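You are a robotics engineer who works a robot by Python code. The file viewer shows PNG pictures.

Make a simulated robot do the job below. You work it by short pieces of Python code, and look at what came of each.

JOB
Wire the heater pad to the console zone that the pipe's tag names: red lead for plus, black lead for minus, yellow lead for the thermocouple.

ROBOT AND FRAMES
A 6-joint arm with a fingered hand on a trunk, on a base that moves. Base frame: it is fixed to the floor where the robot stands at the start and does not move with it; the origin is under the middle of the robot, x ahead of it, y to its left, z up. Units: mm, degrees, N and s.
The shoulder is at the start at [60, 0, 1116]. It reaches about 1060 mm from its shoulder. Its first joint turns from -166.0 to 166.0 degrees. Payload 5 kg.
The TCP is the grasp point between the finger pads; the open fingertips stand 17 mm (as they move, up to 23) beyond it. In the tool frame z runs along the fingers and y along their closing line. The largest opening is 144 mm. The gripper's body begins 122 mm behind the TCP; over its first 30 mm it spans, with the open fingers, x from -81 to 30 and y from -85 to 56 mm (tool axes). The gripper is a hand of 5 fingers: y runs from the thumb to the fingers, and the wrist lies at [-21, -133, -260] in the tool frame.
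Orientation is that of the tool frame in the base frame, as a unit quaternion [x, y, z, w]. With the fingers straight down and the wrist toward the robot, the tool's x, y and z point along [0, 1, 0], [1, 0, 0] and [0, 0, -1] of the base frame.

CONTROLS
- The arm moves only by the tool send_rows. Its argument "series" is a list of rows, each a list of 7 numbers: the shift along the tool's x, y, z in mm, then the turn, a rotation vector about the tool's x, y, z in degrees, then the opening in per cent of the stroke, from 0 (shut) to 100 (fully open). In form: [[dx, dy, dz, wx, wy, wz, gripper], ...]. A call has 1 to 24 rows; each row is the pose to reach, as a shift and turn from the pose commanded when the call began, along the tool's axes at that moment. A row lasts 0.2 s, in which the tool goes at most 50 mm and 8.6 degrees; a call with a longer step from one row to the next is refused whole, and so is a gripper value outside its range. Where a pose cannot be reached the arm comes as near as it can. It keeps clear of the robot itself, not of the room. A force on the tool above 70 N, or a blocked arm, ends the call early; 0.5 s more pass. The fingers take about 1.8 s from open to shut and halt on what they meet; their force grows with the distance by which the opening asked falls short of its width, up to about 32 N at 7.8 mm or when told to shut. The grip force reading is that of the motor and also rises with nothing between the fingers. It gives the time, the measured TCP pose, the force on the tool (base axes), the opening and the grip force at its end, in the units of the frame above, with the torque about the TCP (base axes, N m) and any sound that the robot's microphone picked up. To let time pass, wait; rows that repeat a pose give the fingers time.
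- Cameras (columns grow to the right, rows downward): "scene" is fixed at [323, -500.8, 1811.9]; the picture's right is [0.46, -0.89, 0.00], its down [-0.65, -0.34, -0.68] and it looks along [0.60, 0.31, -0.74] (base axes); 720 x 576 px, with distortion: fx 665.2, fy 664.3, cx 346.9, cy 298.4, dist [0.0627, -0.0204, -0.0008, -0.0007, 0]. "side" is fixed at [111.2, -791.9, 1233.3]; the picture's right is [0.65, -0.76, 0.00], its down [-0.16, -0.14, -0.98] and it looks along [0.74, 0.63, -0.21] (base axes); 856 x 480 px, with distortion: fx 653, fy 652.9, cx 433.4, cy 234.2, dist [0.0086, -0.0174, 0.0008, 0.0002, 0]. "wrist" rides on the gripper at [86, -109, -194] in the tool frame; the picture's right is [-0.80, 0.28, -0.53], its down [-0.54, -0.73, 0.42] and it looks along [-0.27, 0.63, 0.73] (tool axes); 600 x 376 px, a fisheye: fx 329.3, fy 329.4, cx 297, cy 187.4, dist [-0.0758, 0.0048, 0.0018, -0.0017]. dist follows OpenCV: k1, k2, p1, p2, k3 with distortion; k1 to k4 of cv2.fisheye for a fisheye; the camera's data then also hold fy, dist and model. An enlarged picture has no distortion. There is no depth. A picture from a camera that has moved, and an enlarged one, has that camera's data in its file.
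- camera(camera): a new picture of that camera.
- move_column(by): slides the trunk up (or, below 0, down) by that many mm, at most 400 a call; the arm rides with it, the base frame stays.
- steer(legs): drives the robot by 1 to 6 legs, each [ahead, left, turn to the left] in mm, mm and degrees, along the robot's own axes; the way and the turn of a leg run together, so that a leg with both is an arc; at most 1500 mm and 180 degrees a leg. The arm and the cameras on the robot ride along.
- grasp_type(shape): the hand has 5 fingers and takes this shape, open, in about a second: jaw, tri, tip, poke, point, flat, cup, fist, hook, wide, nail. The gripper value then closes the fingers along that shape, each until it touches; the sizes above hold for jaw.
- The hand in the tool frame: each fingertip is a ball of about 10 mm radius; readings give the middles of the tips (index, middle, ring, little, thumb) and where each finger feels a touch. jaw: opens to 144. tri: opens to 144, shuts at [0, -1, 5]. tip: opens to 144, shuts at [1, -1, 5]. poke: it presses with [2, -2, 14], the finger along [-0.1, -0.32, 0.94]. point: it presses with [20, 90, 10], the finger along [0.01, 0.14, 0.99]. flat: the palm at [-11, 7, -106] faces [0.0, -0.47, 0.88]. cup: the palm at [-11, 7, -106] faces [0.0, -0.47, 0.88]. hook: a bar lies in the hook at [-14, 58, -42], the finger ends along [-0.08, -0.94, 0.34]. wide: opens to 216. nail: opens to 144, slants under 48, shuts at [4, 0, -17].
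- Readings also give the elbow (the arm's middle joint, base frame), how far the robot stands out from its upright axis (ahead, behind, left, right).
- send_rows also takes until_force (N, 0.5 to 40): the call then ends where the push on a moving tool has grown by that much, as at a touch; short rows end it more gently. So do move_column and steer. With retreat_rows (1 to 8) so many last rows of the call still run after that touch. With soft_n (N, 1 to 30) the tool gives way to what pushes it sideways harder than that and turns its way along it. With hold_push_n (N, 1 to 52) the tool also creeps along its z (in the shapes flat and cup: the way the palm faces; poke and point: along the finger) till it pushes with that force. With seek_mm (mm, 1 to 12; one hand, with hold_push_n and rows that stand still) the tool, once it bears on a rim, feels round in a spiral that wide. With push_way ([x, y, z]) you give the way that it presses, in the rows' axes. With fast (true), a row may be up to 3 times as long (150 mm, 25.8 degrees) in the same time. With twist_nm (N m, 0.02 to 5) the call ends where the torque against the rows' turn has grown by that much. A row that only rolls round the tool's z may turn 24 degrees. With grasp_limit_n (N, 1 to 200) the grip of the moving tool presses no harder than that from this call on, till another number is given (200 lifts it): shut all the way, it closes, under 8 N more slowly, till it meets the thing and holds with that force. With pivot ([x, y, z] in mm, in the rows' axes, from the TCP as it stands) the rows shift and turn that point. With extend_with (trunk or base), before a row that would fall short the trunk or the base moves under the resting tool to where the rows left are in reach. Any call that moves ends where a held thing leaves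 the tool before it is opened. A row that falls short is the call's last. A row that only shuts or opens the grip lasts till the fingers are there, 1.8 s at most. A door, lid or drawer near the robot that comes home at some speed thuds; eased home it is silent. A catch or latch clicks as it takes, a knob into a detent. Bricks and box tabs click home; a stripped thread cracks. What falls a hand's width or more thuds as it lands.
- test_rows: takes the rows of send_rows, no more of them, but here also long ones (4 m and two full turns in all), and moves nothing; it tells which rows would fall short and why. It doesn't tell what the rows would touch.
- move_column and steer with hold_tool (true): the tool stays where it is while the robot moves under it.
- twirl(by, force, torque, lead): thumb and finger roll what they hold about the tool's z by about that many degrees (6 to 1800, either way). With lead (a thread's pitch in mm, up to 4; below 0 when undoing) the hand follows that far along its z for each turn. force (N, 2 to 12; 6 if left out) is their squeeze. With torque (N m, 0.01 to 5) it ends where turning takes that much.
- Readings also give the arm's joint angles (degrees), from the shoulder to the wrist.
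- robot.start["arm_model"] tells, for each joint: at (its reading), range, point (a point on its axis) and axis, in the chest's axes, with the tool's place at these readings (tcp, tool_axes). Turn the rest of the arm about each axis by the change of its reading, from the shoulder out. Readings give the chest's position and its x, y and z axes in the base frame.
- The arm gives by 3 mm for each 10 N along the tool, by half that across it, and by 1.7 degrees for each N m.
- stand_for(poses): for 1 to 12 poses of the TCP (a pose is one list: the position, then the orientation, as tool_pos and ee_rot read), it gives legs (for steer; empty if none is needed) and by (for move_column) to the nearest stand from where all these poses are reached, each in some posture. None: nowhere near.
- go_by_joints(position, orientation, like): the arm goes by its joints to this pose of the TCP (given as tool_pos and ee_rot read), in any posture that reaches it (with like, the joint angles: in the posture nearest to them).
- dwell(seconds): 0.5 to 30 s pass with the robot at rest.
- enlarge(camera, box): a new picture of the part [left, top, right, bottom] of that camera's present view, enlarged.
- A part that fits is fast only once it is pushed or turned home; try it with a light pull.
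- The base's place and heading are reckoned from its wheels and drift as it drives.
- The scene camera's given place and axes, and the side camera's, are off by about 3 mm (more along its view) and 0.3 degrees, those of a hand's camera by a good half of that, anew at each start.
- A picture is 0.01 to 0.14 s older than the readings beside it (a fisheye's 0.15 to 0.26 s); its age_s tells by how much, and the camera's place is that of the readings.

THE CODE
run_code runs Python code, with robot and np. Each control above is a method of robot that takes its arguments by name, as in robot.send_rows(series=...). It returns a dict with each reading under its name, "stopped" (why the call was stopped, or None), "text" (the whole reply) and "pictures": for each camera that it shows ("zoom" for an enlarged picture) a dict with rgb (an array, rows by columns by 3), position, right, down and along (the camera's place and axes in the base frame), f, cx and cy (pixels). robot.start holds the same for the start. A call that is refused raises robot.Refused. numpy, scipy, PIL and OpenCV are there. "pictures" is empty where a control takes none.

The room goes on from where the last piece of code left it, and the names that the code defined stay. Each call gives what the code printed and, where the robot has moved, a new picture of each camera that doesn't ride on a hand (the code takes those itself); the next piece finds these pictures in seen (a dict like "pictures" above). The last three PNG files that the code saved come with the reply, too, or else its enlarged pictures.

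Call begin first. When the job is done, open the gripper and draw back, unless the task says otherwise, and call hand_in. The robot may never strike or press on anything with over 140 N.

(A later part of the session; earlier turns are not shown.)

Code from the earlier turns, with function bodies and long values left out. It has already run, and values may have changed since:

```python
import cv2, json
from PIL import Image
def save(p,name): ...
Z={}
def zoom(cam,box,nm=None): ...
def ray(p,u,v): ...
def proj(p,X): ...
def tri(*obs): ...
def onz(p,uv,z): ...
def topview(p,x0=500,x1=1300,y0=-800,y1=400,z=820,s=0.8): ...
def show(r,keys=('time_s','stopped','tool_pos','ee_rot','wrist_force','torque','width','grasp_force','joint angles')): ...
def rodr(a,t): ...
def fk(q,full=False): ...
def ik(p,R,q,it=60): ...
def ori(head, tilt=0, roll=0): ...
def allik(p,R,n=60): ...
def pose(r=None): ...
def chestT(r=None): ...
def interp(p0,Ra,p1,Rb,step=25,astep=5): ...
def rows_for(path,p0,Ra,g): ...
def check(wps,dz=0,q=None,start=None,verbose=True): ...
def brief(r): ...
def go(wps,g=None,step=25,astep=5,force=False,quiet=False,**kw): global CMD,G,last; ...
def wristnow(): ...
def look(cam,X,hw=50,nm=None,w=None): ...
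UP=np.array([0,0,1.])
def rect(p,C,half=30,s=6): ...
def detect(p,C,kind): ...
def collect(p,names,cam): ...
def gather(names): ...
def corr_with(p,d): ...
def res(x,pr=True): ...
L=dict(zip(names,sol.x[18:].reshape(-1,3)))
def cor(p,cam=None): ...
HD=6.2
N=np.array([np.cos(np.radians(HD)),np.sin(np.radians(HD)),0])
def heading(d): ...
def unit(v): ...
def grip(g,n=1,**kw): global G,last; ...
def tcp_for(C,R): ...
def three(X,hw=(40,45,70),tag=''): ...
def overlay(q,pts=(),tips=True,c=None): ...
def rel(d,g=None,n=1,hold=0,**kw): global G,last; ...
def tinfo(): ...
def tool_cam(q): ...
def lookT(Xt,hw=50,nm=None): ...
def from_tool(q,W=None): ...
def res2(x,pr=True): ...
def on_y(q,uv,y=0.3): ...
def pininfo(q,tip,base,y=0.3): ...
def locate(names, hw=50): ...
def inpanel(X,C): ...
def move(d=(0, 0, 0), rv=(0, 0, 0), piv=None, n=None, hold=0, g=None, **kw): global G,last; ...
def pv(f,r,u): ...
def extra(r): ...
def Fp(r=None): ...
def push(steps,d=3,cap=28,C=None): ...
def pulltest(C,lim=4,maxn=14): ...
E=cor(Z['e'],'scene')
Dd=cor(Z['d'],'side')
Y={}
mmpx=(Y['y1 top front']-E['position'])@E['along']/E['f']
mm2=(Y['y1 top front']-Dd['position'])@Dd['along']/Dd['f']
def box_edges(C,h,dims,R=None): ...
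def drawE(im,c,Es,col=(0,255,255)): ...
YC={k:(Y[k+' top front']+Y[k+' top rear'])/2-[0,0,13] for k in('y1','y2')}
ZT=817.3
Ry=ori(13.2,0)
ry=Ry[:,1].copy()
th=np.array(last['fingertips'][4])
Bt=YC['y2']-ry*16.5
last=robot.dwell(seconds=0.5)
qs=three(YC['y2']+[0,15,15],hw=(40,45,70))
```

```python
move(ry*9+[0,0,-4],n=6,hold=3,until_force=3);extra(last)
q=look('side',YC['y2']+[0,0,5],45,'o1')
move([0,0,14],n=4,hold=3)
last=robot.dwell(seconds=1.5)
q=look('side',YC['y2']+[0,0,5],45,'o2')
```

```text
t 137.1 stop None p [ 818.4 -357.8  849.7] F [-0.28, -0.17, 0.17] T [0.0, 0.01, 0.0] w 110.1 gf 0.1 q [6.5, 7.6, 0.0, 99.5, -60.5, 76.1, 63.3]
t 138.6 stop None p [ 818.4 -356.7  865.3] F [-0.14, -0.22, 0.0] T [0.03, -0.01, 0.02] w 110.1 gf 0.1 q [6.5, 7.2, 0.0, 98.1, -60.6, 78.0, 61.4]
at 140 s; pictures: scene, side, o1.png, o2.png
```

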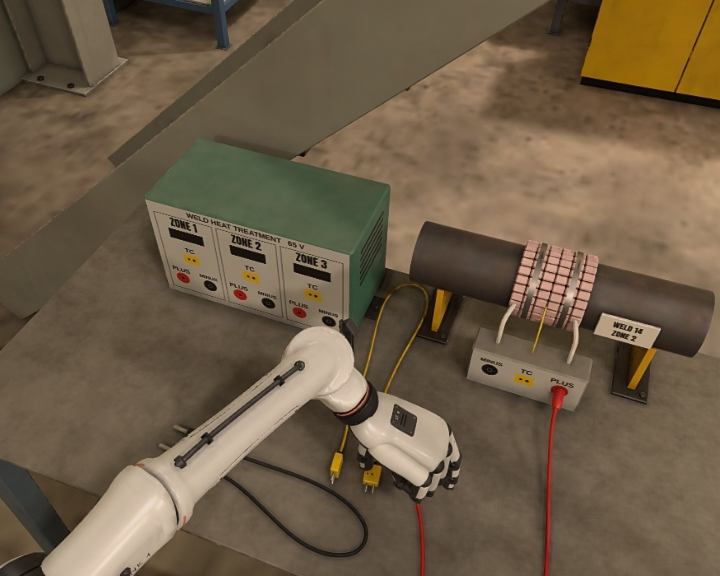

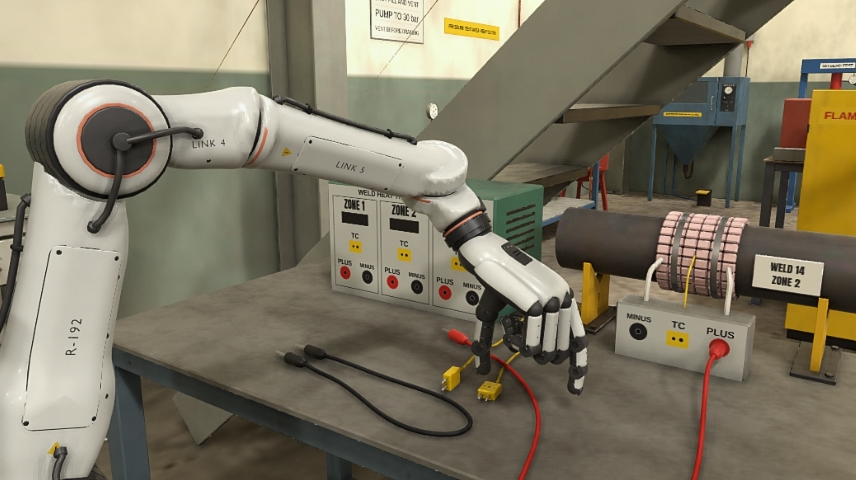

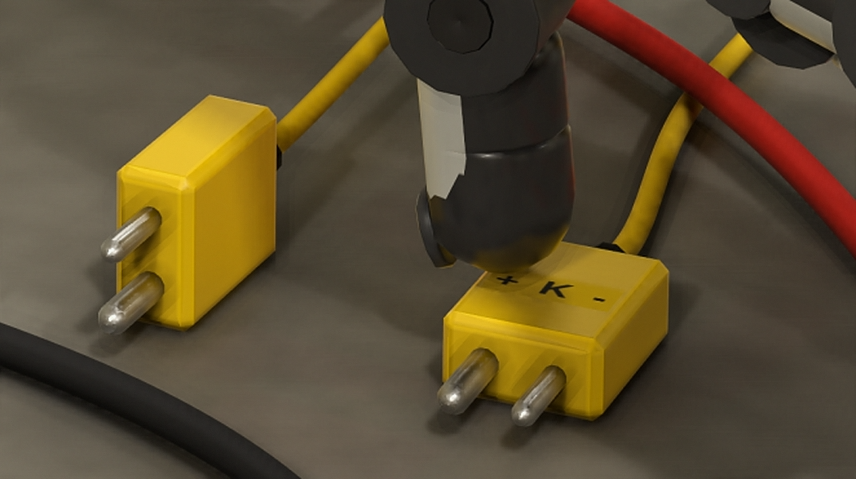

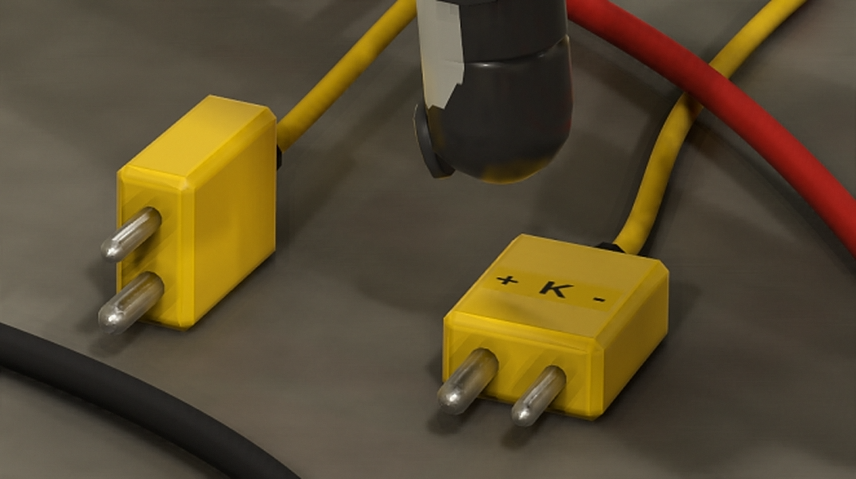

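```python
move(-ry*19,n=4)
move([0,0,-22],n=8,until_force=3)
move(ry*24,n=8,hold=1,until_force=3)
move(-ry*4+[0,0,40],n=5)
q=look('side',YC['y2']+[0,0,5],55,'o1')
# thumb now at about +10.5 from y2's old centre, 58 above the table; go to y1
move(-ry*(10.5+39.7+19),n=8)
move([0,0,-29],n=6,hold=1)
q=look('side',YC['y1']+[0,0,5],55,'o2')
```

```text
t 141.4 stop None p [ 813.1 -339.7  864.2] F [0.6, 0.3, 0.6] T [-0.02, 0.02, 0.0] w 110.1 gf 0.1 q [4.4, 6.1, 0.0, 99.4, -61.3, 79.4, 62.8]
t 143.3 stop None p [ 813.2 -336.6  842.6] F [0.0, -0.2, 1.0] T [-0.02, 0.01, 0.01] w 110.1 gf 0.1 q [4.2, 6.9, 0.0, 101.5, -61.1, 76.8, 65.8]
t 145.2 stop None p [ 821.1 -362.1  841.8] F [0.1, -0.2, -0.3] T [-0.04, 0.0, 0.0] w 110.0 gf 0.1 q [7.0, 8.3, 0.0, 99.9, -60.2, 74.9, 64.1]
t 146.8 stop None p [ 819.3 -359.2  882.5] F [0.6, 0.3, -0.1] T [-0.01, 0.0, 0.0] w 110.0 gf 0.0 q [6.7, 6.9, 0.0, 95.7, -60.8, 80.4, 58.6]
t 148.7 stop None p [ 802.9 -291.6  883.1] F [0.6, 0.6, -0.5] T [-0.02, 0.01, 0.02] w 110.0 gf 0.1 q [-1.3, 3.7, 0.0, 99.6, -63.5, 85.8, 63.7]
t 150.3 stop None p [ 801.8 -290.   851.7] F [0.3, -0.1, -0.9] T [-0.01, 0.01, -0.03] w 110.0 gf 0.1 q [-1.3, 4.6, 0.0, 102.8, -62.8, 81.9, 67.8]
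at 150 s; pictures: scene, side, o1.png, o2.png
```

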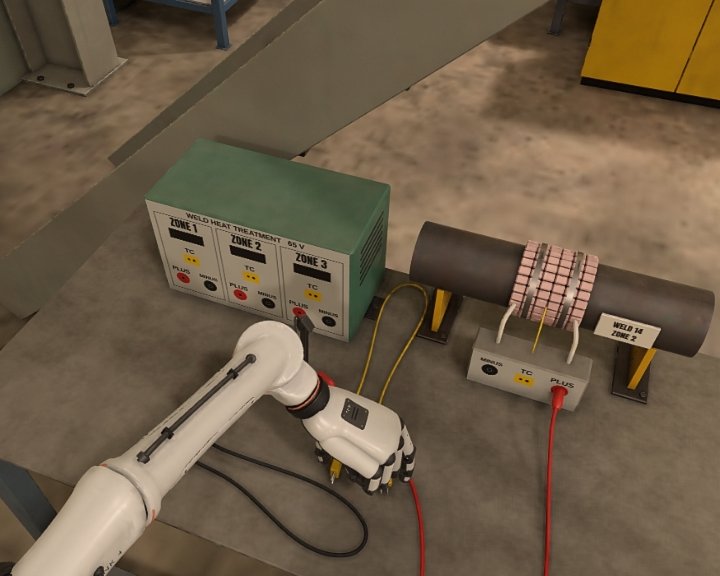

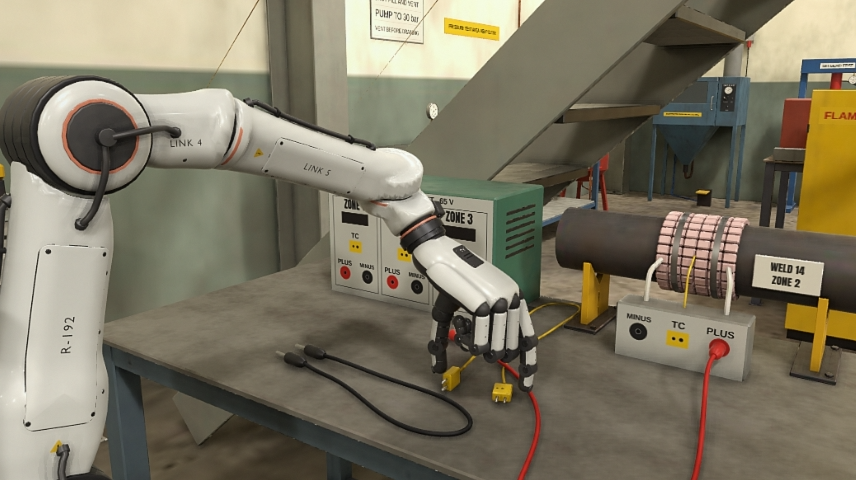

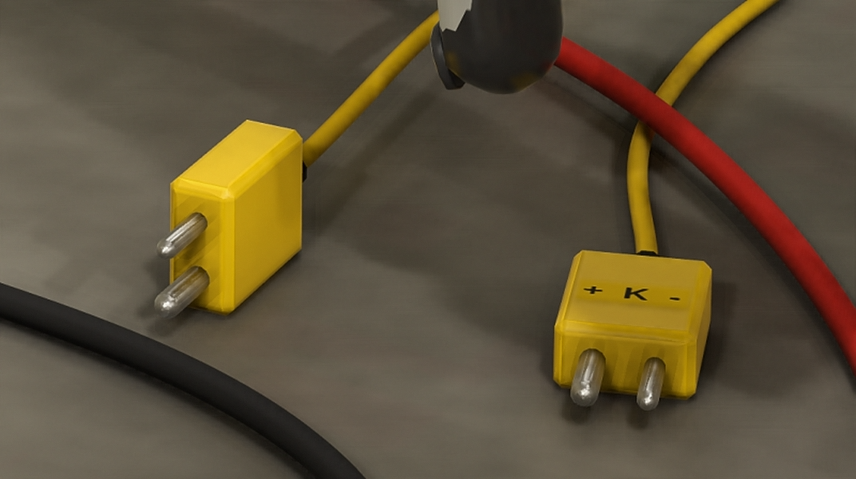

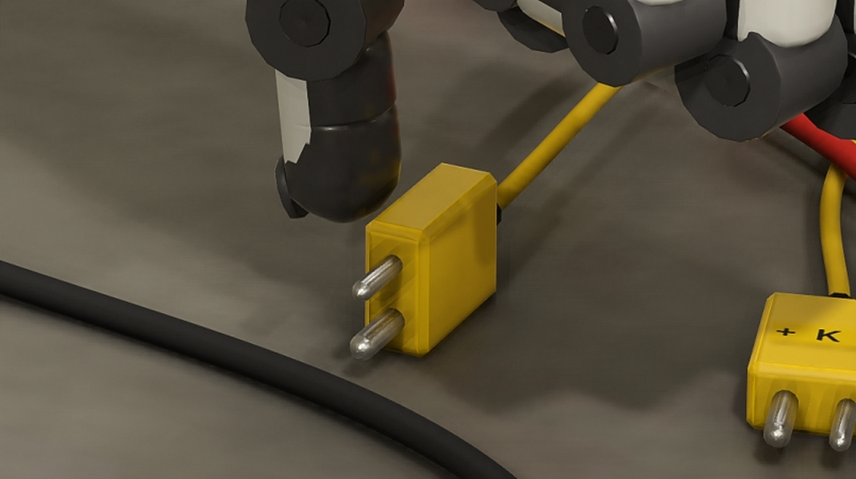

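```python
move(ry*20+[0,0,1.5],n=9,hold=1)
q=look('side',YC['y1']+[0,-20,5],55,'o1')
move(ry*10+[0,0,-4],n=6,hold=3,until_force=3);extra(last)
move([0,0,60],n=6)
go([([830,-200,980],Ry)])
last=robot.dwell(seconds=1)
q=look('side',YC['y2']+[0,-10,0],55,'sd');q=look('scene',YC['y2']+[0,-10,0],50,'sc')
```

```text
t 152.4 stop None p [ 807.  -308.5  854.2] F [0.4, 0.9, -0.4] T [-0.01, -0.01, 0.01] w 110.0 gf 0.1 q [0.9, 5.3, 0.0, 101.8, -62.1, 80.5, 66.2]
t 154.4 stop None p [ 809.3 -320.1  851.8] F [-0.37, -0.34, 0.01] T [0.01, -0.01, 0.03] w 110.0 gf 0.1 q [2.1, 5.8, 0.0, 101.6, -61.8, 79.3, 66.0]
t 156.1 stop None p [ 808.3 -320.2  910.6] F [0.4, 0.4, -0.1] T [0.0, -0.01, -0.02] w 110.0 gf 0.0 q [2.3, 4.3, 0.0, 95.0, -63.0, 87.2, 57.5]
t 158.4 stop None p [ 830.5 -200.   979.8] F [0.6, 0.0, 0.1] T [-0.02, -0.01, 0.01] w 110.0 gf 0.0 q [-11.3, 9.5, 0.0, 79.0, -72.0, 109.2, 52.5]
at 159 s; pictures: scene, side, o1.png, sd.png, sc.png
```

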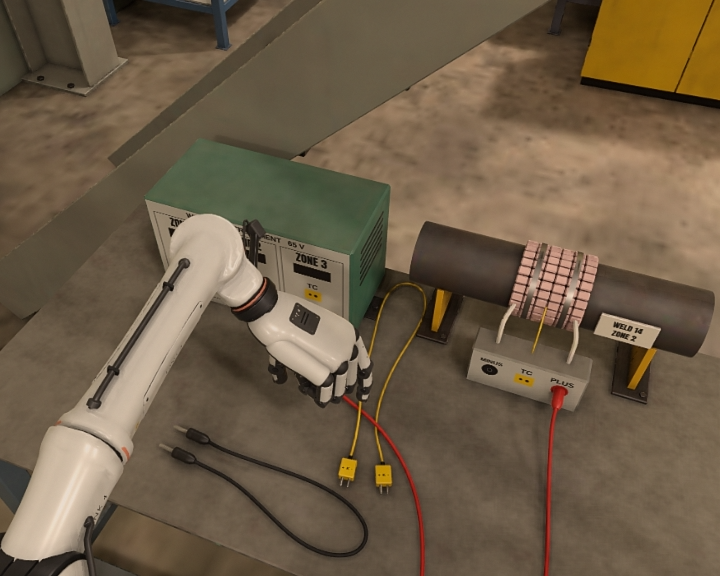

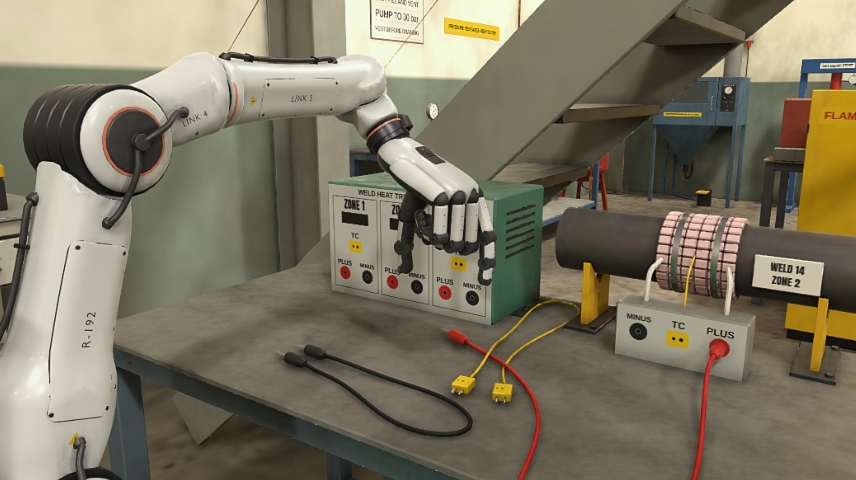

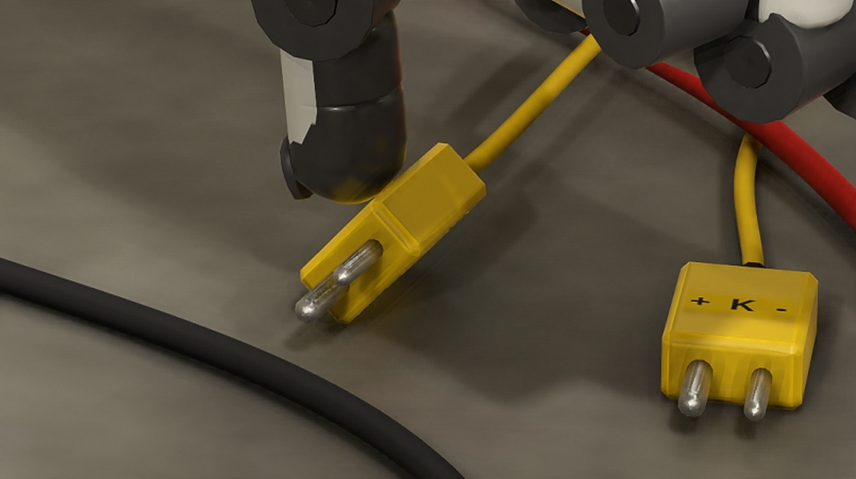

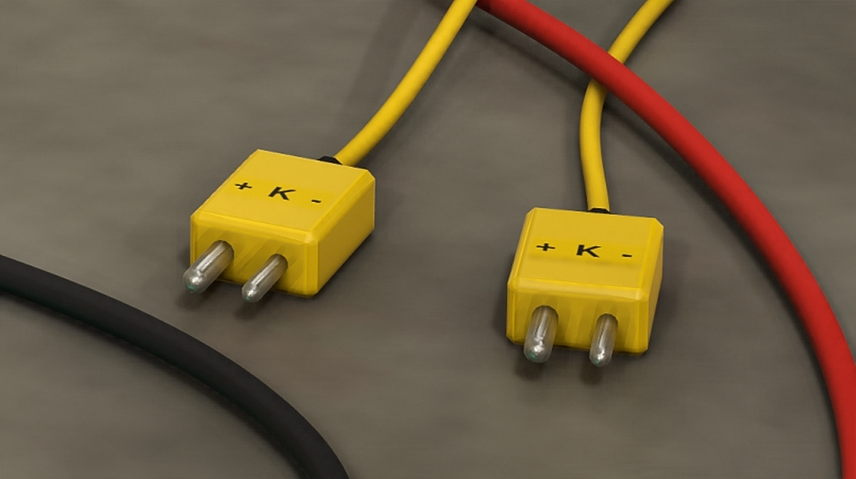

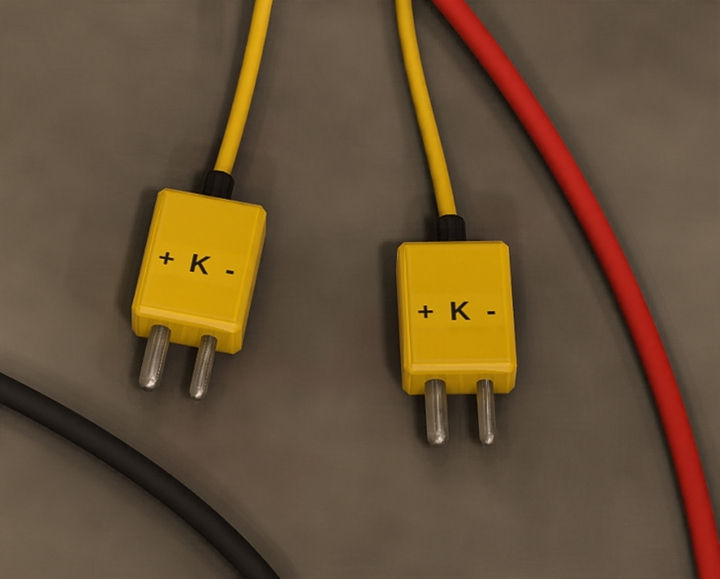

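```python
c=cor(Z['sc']);ZM=ZT+6.35
def flatpose(c,thick,thin,relief):
    a,b,r=onz(c,thick,ZM),onz(c,thin,ZM),onz(c,relief,ZM);m=(a+b)/2;d=unit(m-r)
    print('pins',a,b,np.linalg.norm(a-b),'len',np.linalg.norm(m-r),'heading',heading(d),'thick on right:',np.cross(d,a-b)[2]<0)
    return m-d*30,heading(d)%360
C2,h2=flatpose(c,(436,437),(486,438),(451,224));C1,h1=flatpose(c,(149,382),(199,393),(219,180));print(C2,h2,C1,h1)
print('K',onz(c,(459,310),830),onz(c,(200,264),830),'red',onz(c,(634,310),820.5),np.linalg.norm(onz(c,(634,310),820.5)-C2))
Rg=ori(h2-180,0)
wp=[(C2+[0,0,60],Rg),(C2+[0,0,10],Rg),(C2+[0,0,50],Rg),([800,-380,880],ori(75,0)),([840,-430,880],ori(130,0)),([930,-440,870],ori(186,0)),([930,-440,835],ori(186,0))]
check(wp)
```

```text
pins [ 786.76 -327.45  823.65] [ 791.66 -337.29  823.65] 10.998264234452948 len 52.035754520699385 heading -152.15955448173 thick on right: True
pins [ 768.96 -265.44  823.65] [ 771.78 -276.47  823.65] 11.384806787295105 len 52.324644834018095 heading -163.6974327425792 thick on right: True
[ 815.74 -318.36  823.65] 207.84044551827 [ 799.16 -262.53  823.65] 196.3025672574208
K [ 813.57 -320.    830.  ] [ 796.72 -263.7   830.  ] red [ 836.65 -353.15  820.5 ] 40.71363132718814
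   [ 815.74 -318.36  883.65] [  4.59   1.37   0.   101.94 -55.27  70.55  51.67] smin 95 maxstep 5 True
   [ 815.74 -318.36  833.65] [  4.59   2.95   0.   107.25 -55.78  63.86  58.78] smin 95 maxstep 2 True
   [ 815.74 -318.36  873.65] [  4.59   1.61   0.   103.08 -55.3   69.18  53.06] smin 95 maxstep 3 True
   [ 800. -380.  880.] [ 26.49  -2.48   0.   106.67  -1.11  46.39 -29.89] smin 83 maxstep 9 True
   [ 840. -430.  880.] [  37.16   24.19    0.     73.23   10.14   91.23 -111.41] smin 83 maxstep 8 True
   [ 930. -440.  870.] [  30.31   59.79    0.     19.19  -16.67  143.77 -164.63] smin 12 maxstep 15 False
   [ 930. -440.  835.] [  30.23   62.13    0.     19.19  -17.55  142.84 -165.43] smin 12 maxstep 1 False
at 159 s; pictures: none, as the robot has not moved
```

```python
def scan(P,tilt,dz=0):
    c,Rc=chestT();c=c+[0,0,dz];out=[]
    for sgn in(-1,1):
        q,e,s=ik(Rc.T@(np.array(P)-c),Rc.T@ori(20,tilt),[10,15,0,90,-50,60,70]);h=20
        while -120<h<260:
            qn,e,s=ik(Rc.T@(np.array(P)-c),Rc.T@ori(h+sgn*5,tilt),q)
            if e>1 or s<25: break
            h+=sgn*5;q=qn
        out.append((h,np.round(q)))
    return out
for P in([850,-430,850],[800,-430,850],[880,-400,850],[800,-265,850],[950,-440,850]):
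    for t in(0,25):
        print(P,t,scan(P,t),scan(P,t,100)[1][0])
```

```text
[850, -430, 850] 0 [(-55, array([ 14.,  45.,   0.,  46., -91., 149.,  64.])), (175, array([  34.,   49.,    0.,   39.,  -20.,  141., -167.]))] 180
[850, -430, 850] 25 [(-80, array([  9.,  44.,   0.,  51., -95., 149., 103.])), (135, array([  38.,   55.,    0.,   33.,   -9.,  136., -118.]))] 25
[800, -430, 850] 0 [(-70, array([ 17.,  39.,   0.,  54., -90., 155.,  72.])), (175, array([  36.,   38.,    0.,   57.,  -16.,  132., -167.]))] 180
[800, -430, 850] 25 [(-90, array([ 11.,  39.,   0.,  59., -93., 153., 109.])), (150, array([  38.,   53.,    0.,   36.,  -28.,  155., -146.]))] 20
[880, -400, 850] 0 [(-45, array([ 10.,  45.,   0.,  44., -88., 143.,  63.])), (175, array([  31.,   52.,    0.,   32.,  -20.,  141., -163.]))] 185
[880, -400, 850] 25 [(-75, array([  5.,  47.,   0.,  46., -98., 151.,  98.])), (135, array([  35.,   58.,    0.,   27.,   -8.,  136., -114.]))] 30
[800, -265, 850] 0 [(-70, array([  2.,  33.,   0.,  64., -85., 160.,  85.])), (195, array([  20.,   28.,    0.,   71.,  -16.,  128., -171.]))] 195
[800, -265, 850] 25 [(-85, array([ -4.,  35.,   0.,  66., -92., 159., 115.])), (180, array([  19.,   44.,    0.,   51.,  -39.,  159., -164.]))] 35
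[950, -440, 850] 0 [(-20, array([ 11.,  52.,   0.,  33., -80., 124.,  51.])), (140, array([  32.,   54.,    0.,   29.,    1.,  111., -116.]))] 150
[950, -440, 850] 25 [(-55, array([  7.,  51.,   0.,  39., -88., 129.,  96.])), (105, array([ 36.,  53.,   0.,  36.,  12., 102., -77.]))] 115
at 159 s; pictures: none, as the robot has not moved
```

```python
def descend(C,R,g,pre=22,lat=0):
    # put the fingertip middles at C (x,y) and go down till touch
    P=tcp_for(np.r_[C[:2],ZT+13]+R[:,1]*lat,R)
    go([(P+[0,0,60],R)],g=g);go([(P+[0,0,pre],R)],step=10,quiet=True);last_=robot.dwell(seconds=0.5)
    return P
def touchdown(P):
    dz=P[2]-pose()[0][2]
    move([0,0,dz+7],n=4,until_force=3)
    if not last['stopped']: move([0,0,-11],n=11,until_force=3)
    print('z',pose()[0][2],'expected',P[2]);tinfo()
P=descend(C2,Rg,23,lat=0.7)
touchdown(P)
qs=three(C2+[0,0,5],hw=(40,45,60))
```

```text
t 161.1 stop None p [ 816.7 -319.7  895.5] F [0.1, 1.3, 0.3] T [0.0, -0.02, 0.02] w 35.2 gf 0.1 q [4.7, 0.9, 0.0, 100.9, -55.0, 71.8, 50.2]
t 164.0 stop None p [ 815.1 -320.   842. ] F [0.1, 0.0, 0.3] T [-0.03, 0.03, -0.01] w 32.5 gf 0.1 q [4.4, 2.5, 0.0, 106.6, -56.0, 65.4, 57.7]
t 166.0 stop stopped in row 7: the force on the tool changed by as much as was asked; the commanded pose now lies on the row's line, as far along as the tool got p [ 816.6 -319.8  838.3] F [-1.6, -0.6, 0.9] T [-0.02, 0.04, -0.01] w 32.7 gf 0.0 q [4.4, 2.8, 0.0, 106.9, -56.1, 64.7, 58.3]
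z 838.3 expected 834.8
tips [-0.2, 25.4, 6.2] [0.7, -28.6, 3.9] touch [[4.6, 29.4, 18.3], None, None, None, [4.8, -32.3, 17.7]]
at 166 s; pictures: scene, side, sc.png, sd.png, wr.png
```

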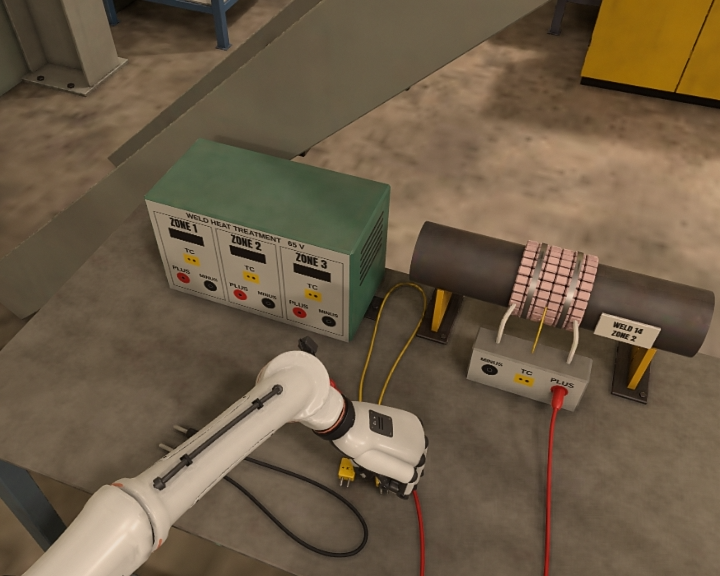

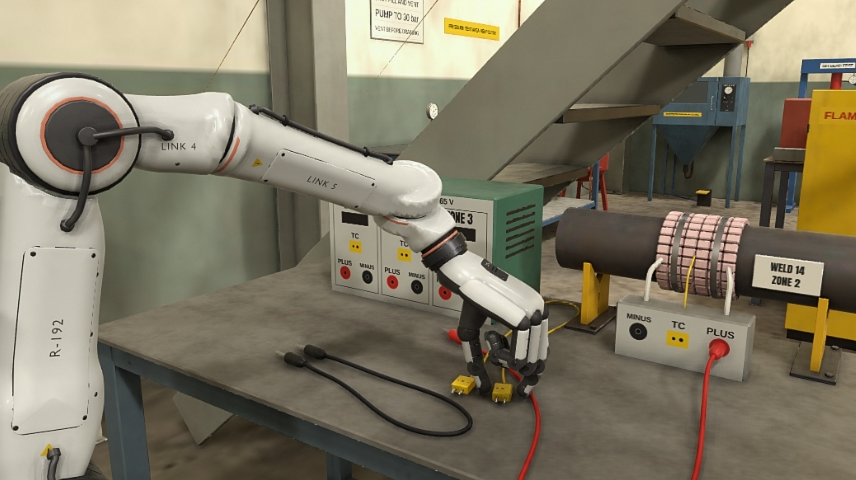

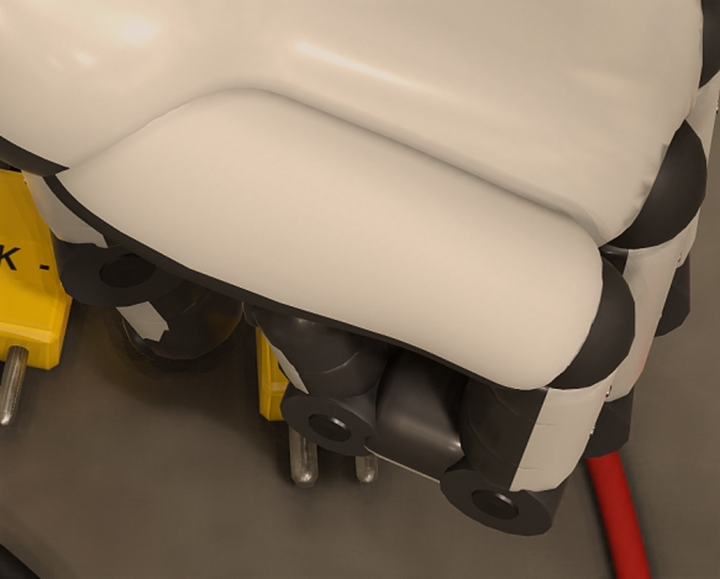

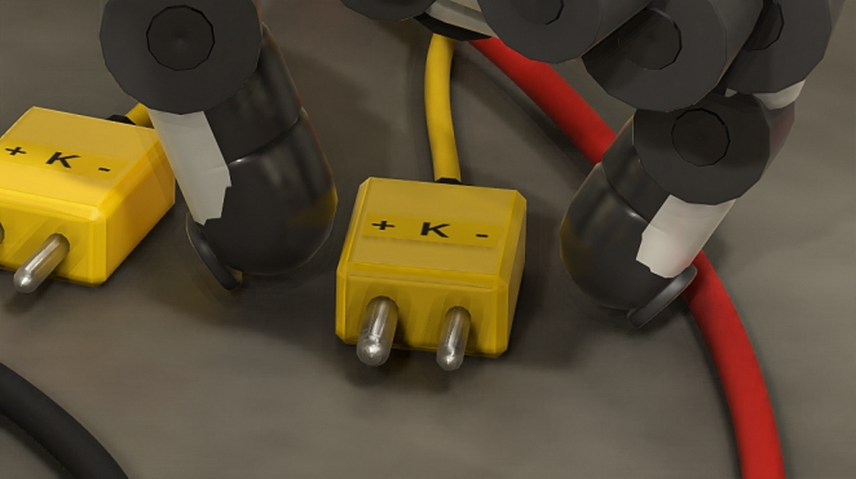

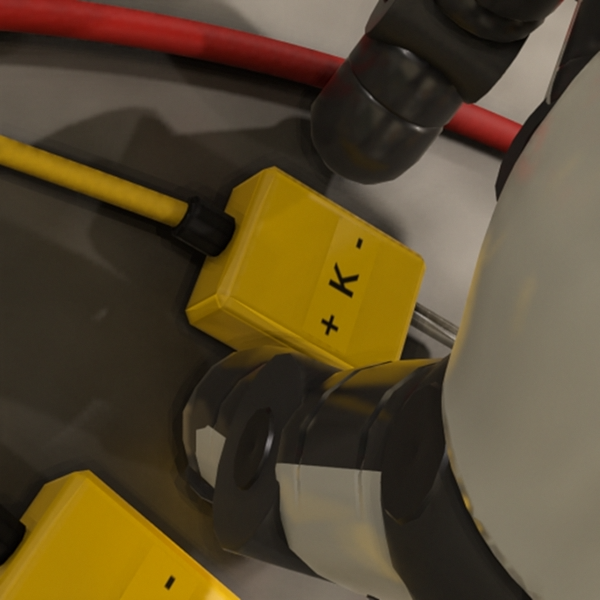

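```python
move(-Rg[:,1]*1+[0,0,-0.7],n=1)
grip(0,4,grasp_limit_n=12);brief(last);tinfo()
q=look('side',C2+[0,0,5],45,'o1')
move([0,0,20],n=5,hold=2);tinfo()
q=look('side',C2+[0,0,15],45,'o2')
```

```text
t 166.3 stop None p [ 815.2 -318.5  838.4] F [0.3, -0.5, 1.2] T [-0.02, -0.04, 0.03] w 33.0 gf 0.0 q [4.3, 2.6, 0.0, 107.1, -56.2, 64.8, 58.5]
t 167.6 stop None p [ 815.2 -318.5  838.3] F [0.45, -0.38, 2.27] T [-0.05, -0.01, 0.0] w 21.2 gf 11.4 q [4.2, 2.6, 0.0, 107.2, -56.3, 64.8, 58.6]
tips [0.3, 20.5, 6.0] [0.1, -21.7, 4.3] touch [[0.8, 13.9, 7.7], None, None, None, [0.2, -12.1, 4.4]]
t 169.2 stop None p [ 815.7 -318.2  856.7] F [0.12, -0.44, -0.18] T [0.03, -0.02, -0.01] w 21.1 gf 12.0 q [4.2, 2.1, 0.0, 104.9, -55.9, 67.5, 55.5]
tips [0.3, 20.5, 6.0] [0.1, -21.7, 4.3] touch [[-0.3, 13.4, 5.3], None, None, None, [-0.1, -11.9, 3.5]]
at 169 s; pictures: scene, side, o1.png, o2.png
```

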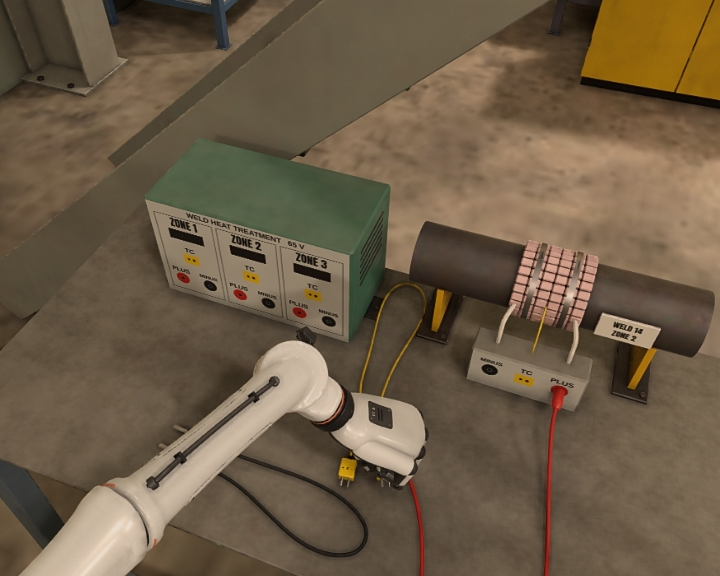

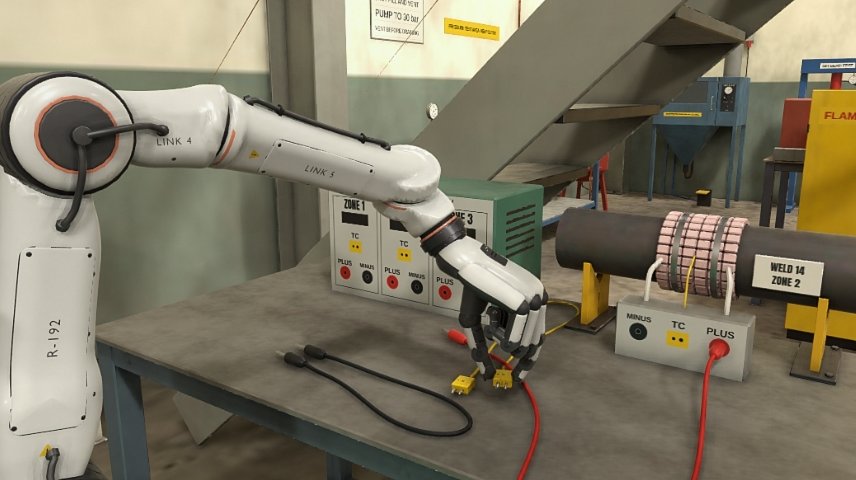

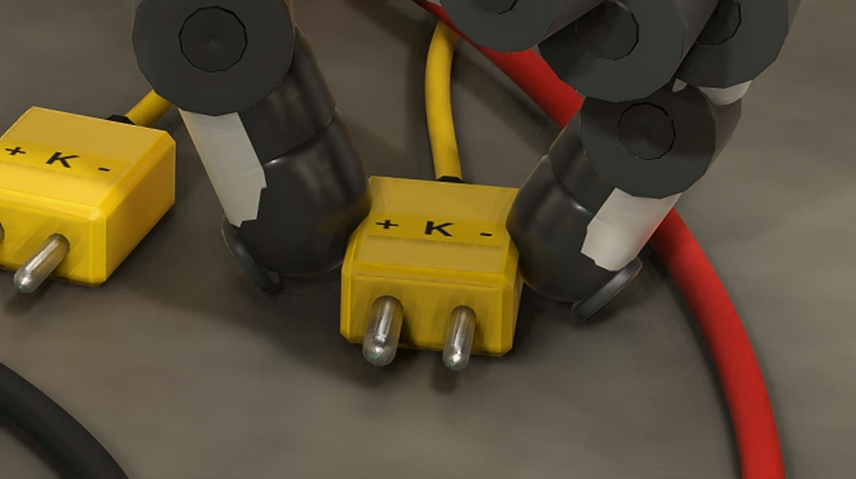

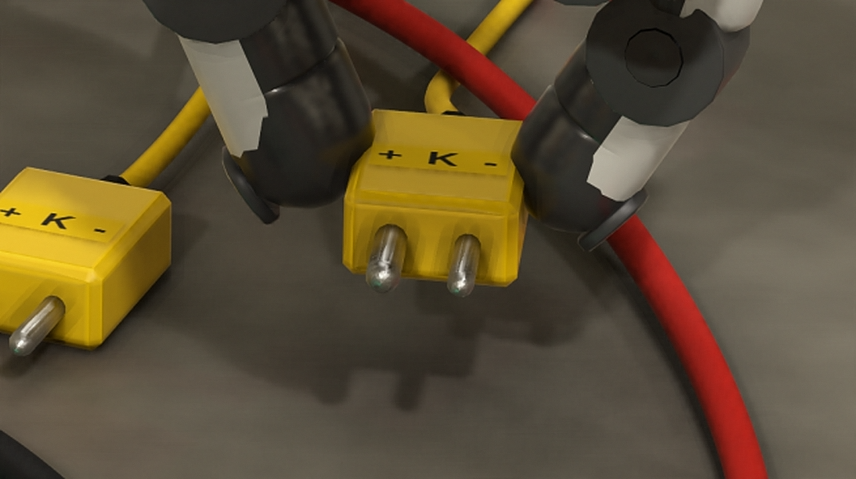

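```python
wp=[([790,-350,860],ori(60,0)),([790,-400,860],ori(100,0))]
go(wp,step=10,astep=3);tinfo()
q=look('side',pose()[0],60,'o1')
wp=[([825,-435,858],ori(135,0)),([865,-450,856],ori(158,0))]
go(wp,step=10,astep=3);tinfo()
q=look('side',pose()[0],60,'o2');w=wristnow();save(w,'w.png')
```

```text
t 175.7 stop None p [ 789.4 -401.2  860.2] F [0.8, -1.2, -0.4] T [0.02, 0.04, -0.02] w 21.2 gf 12.0 q [35.3, 3.5, 0.0, 102.9, 17.7, 59.4, -78.1]
tips [0.3, 20.5, 6.0] [0.9, -20.8, 4.4] touch [[0.8, 12.8, 6.3], None, None, None, [0.8, -12.1, 5.0]]
t 181.1 stop None p [ 864.8 -448.2  857.4] F [-0.9, -0.6, -0.2] T [-0.04, 0.03, -0.03] w 21.1 gf 12.0 q [36.1, 44.8, 0.0, 44.3, -6.6, 123.7, -143.8]
tips [0.3, 20.5, 6.0] [-0.5, -21.1, 3.2] touch [[1.0, 12.9, 5.5], None, None, None, [0.1, -11.5, 6.2]]
at 182 s; pictures: scene, side, o1.png, o2.png, w.png
```

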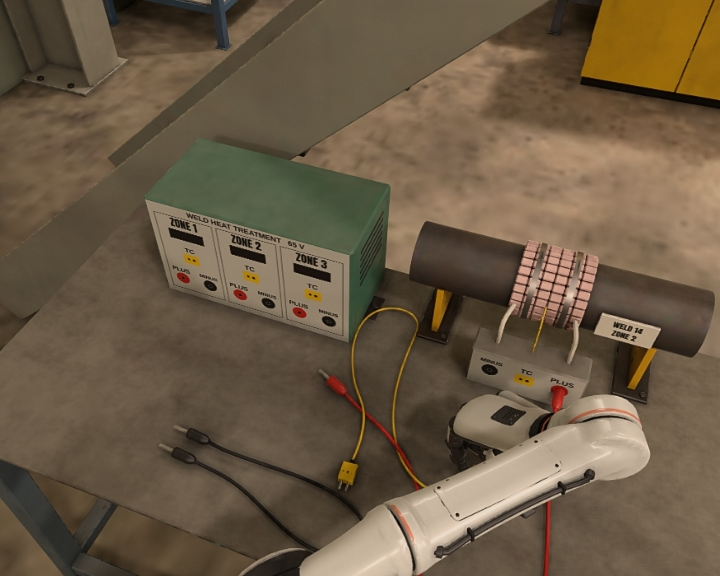

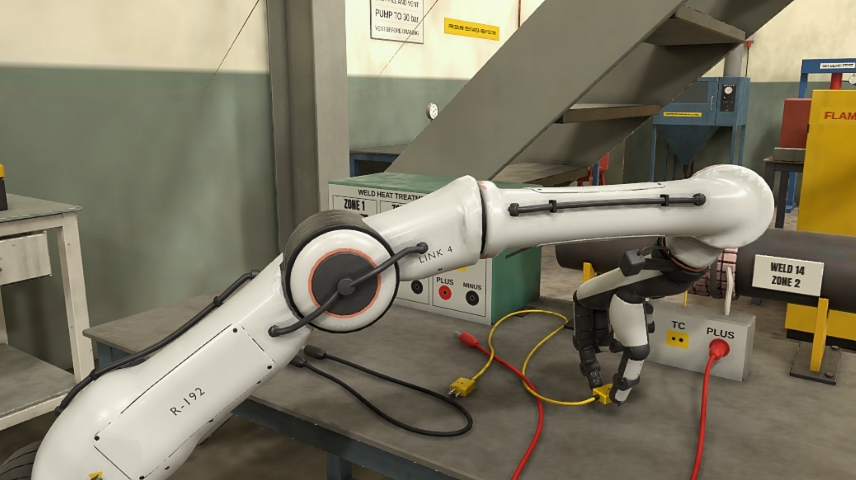

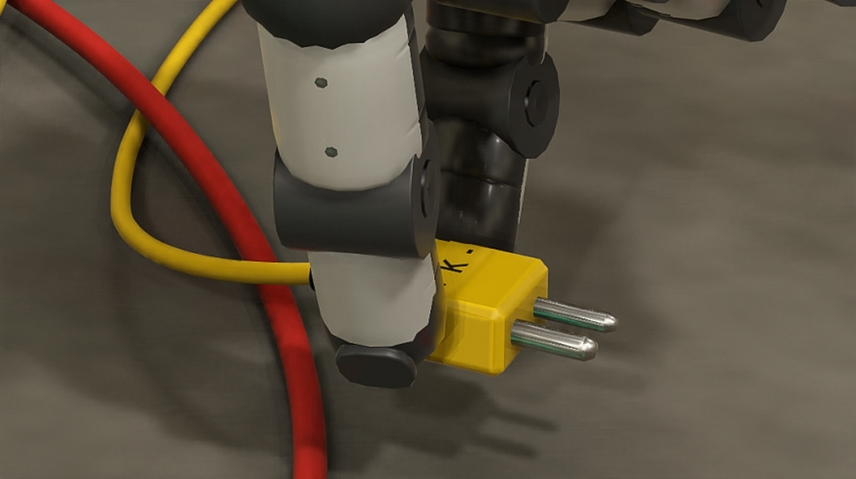

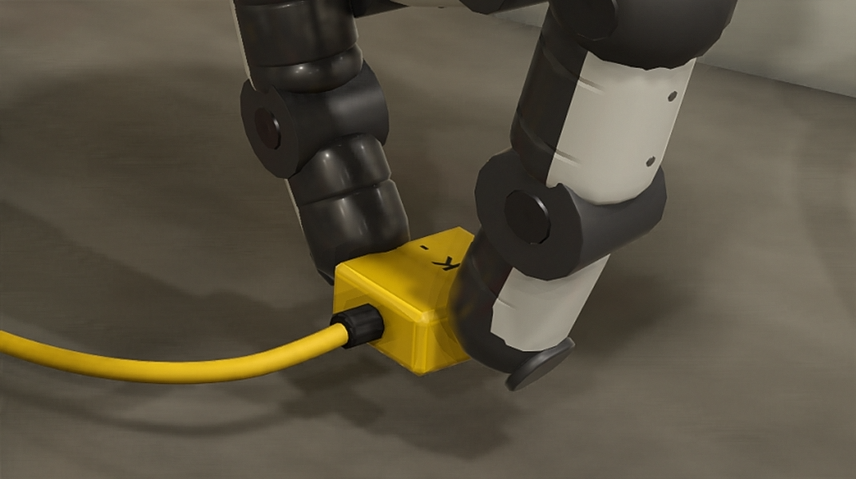

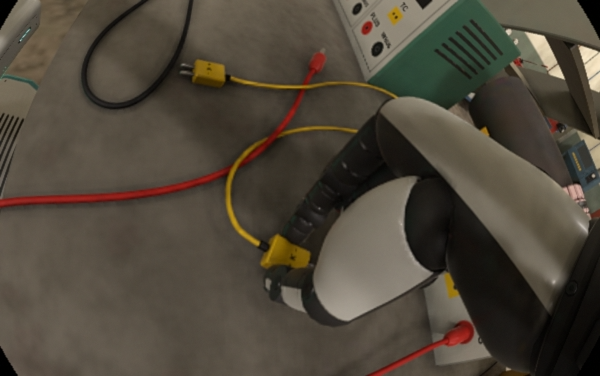

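```python
move([0,0,-12],n=4,until_force=3)
if not last['stopped']: move([0,0,-10],n=10,until_force=3)
tinfo()
grip(20,2);brief(last)
q=look('side',pose()[0],60,'o1')
grip(26,2)
move([0,0,70],n=7)
go([([830,-400,950],ori(100,0)),([830,-300,980],ori(20,0))])
q=look('side',[865,-450,825],60,'sd');q=look('scene',[865,-450,825],50,'sc')
```

```text
t 184.5 stop None p [ 863.7 -449.6  844. ] F [-0.3, 0.7, 1.0] T [0.0, 0.02, -0.01] w 21.1 gf 12.2 q [36.2, 44.7, 0.0, 46.4, -5.5, 121.3, -143.6]
t 186.9 stop stopped in row 9: the force on the tool changed by as much as was asked; the commanded pose now lies on the row's line, as far along as the tool got p [ 866.2 -449.3  839.1] F [0.2, -0.3, 0.7] T [-0.02, 0.03, 0.0] w 23.2 gf 11.6 q [36.2, 44.6, 0.0, 47.1, -5.1, 120.5, -143.5]
tips [1.4, 19.5, 5.4] [-0.5, -21.1, 3.2] touch [[1.1, 12.5, 6.1], None, None, None, [0.6, -12.0, 6.9]]
t 187.8 stop None p [ 866.1 -449.5  838.8] F [0.38, 0.1, 0.52] T [0.02, -0.04, 0.0] w 26.8 gf 0.0 q [36.2, 44.6, 0.0, 47.1, -5.0, 120.5, -143.6]
t 190.9 stop None p [ 864.8 -448.9  908.7] F [-1.4, -0.1, 0.5] T [-0.01, 0.01, 0.0] w 39.9 gf 0.1 q [36.2, 48.6, 0.0, 30.4, -14.2, 137.4, -146.7]
t 198.0 stop None p [ 831.4 -298.1  981.4] F [0.6, 0.5, 0.2] T [0.05, -0.02, -0.01] w 39.9 gf 0.0 q [0.5, 5.4, 0.0, 83.9, -63.2, 93.2, 45.4]
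at 198 s; pictures: scene, side, o1.png, sd.png, sc.png
```

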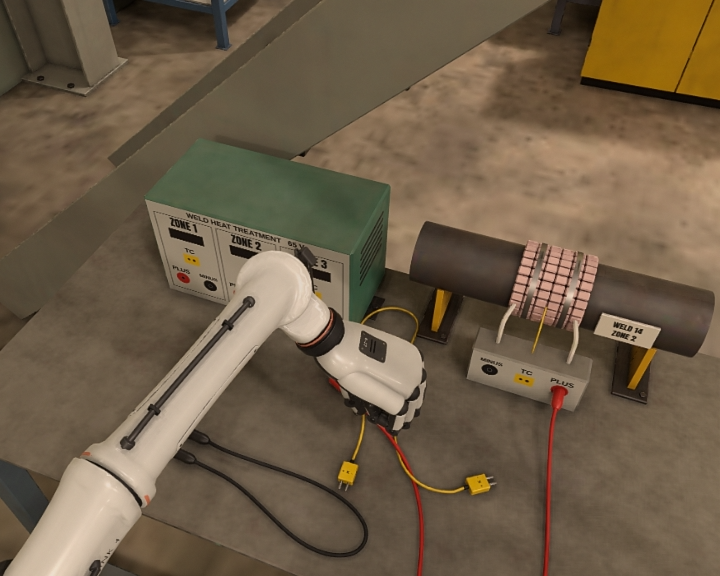

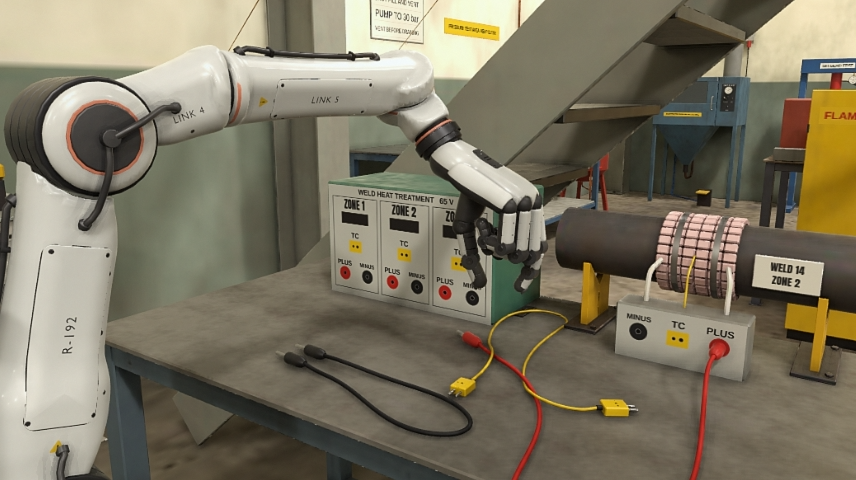

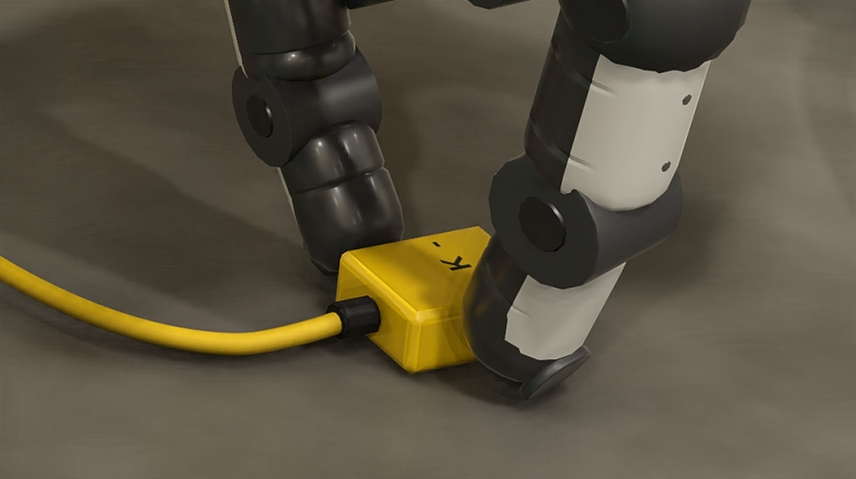

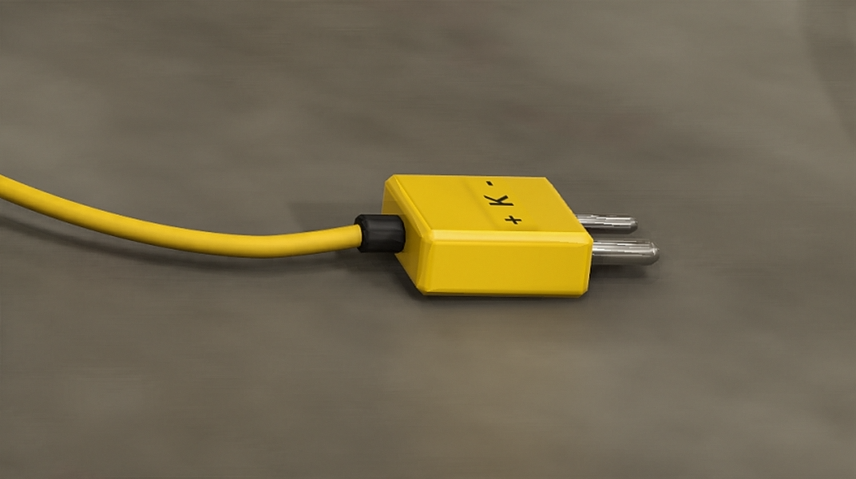

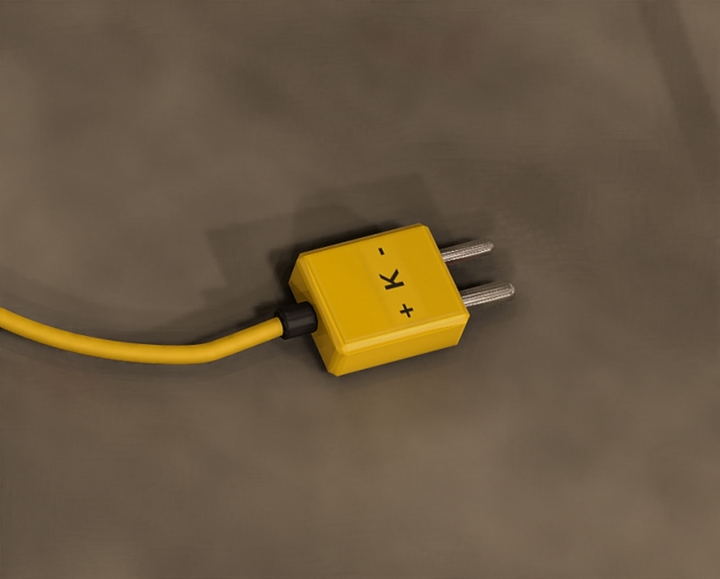

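```python
c=cor(Z['sc'])
C2,h2=flatpose(c,(508,289),(486,246),(290,322));print(C2,h2)
a2=np.array([np.cos(np.radians(h2)),np.sin(np.radians(h2)),0])
Rg=ori(h2,30)
check([(C2+[0,0,100],ori(-10,30)),(C2+[0,0,60],Rg),(C2+[0,0,10],Rg),(L['pT']-N*80,ori(HD,30))])
go([(C2+[0,0,100],ori(-10,30))])
P=descend(C2-a2*4,Rg,23,lat=0.3)
touchdown(P)
qs=three(C2+[0,0,5],hw=(40,45,60))
```

```text
pins [ 887.58 -482.64  823.65] [ 895.26 -474.86  823.65] 10.929328920843846 len 49.549745991793976 heading -46.94692268472955 thick on right: True
[ 870.94 -456.82  823.65] 313.05307731527046
   [ 870.94 -456.82  923.65] [ 14.93   5.77   0.    97.78 -61.6   62.09  98.79] smin 101 maxstep 5 True
   [ 870.94 -456.82  883.65] [  7.93  24.55   0.    78.63 -77.95 102.06 115.26] smin 90 maxstep 4 True
   [ 870.94 -456.82  833.65] [  7.92  26.18   0.    83.32 -75.97  96.23 122.47] smin 90 maxstep 2 True
   [ 993.34 -472.34  862.8 ] [ 18.14  23.06   0.    83.72 -49.69  44.28  87.41] smin 79 maxstep 5 True
t 200.3 stop None p [ 872.1 -456.8  922.8] F [-0.2, 0.3, -0.3] T [-0.03, 0.0, 0.01] w 39.9 gf 0.1 q [15.0, 6.2, 0.0, 97.0, -61.0, 62.6, 97.4]
t 202.3 stop None p [ 863.8 -453.4  895.6] F [0.6, 0.8, -0.2] T [0.02, -0.01, -0.01] w 32.4 gf 0.1 q [7.6, 23.0, 0.0, 79.3, -78.5, 103.2, 114.7]
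t 205.5 stop None p [ 865.6 -452.7  840.3] F [0.3, 0.3, 0.6] T [-0.03, -0.03, 0.02] w 32.4 gf 0.1 q [7.5, 25.0, 0.0, 84.2, -76.2, 96.7, 122.6]
t 207.1 stop stopped in row 5: the force on the tool changed by as much as was asked; the commanded pose now lies on the row's line, as far along as the tool got p [ 868.4 -453.2  838.4] F [-0.3, -0.9, 0.2] T [-0.03, -0.03, 0.0] w 32.1 gf 0.1 q [7.6, 25.1, 0.0, 84.2, -76.1, 96.5, 122.7]
z 838.4 expected 834.1971143170299
tips [-0.5, 27.0, 6.4] [-0.4, -28.3, 4.0] touch [None, None, None, None, [-8.9, -29.8, 17.1]]
at 207 s; pictures: scene, side, sc.png, sd.png, wr.png
```

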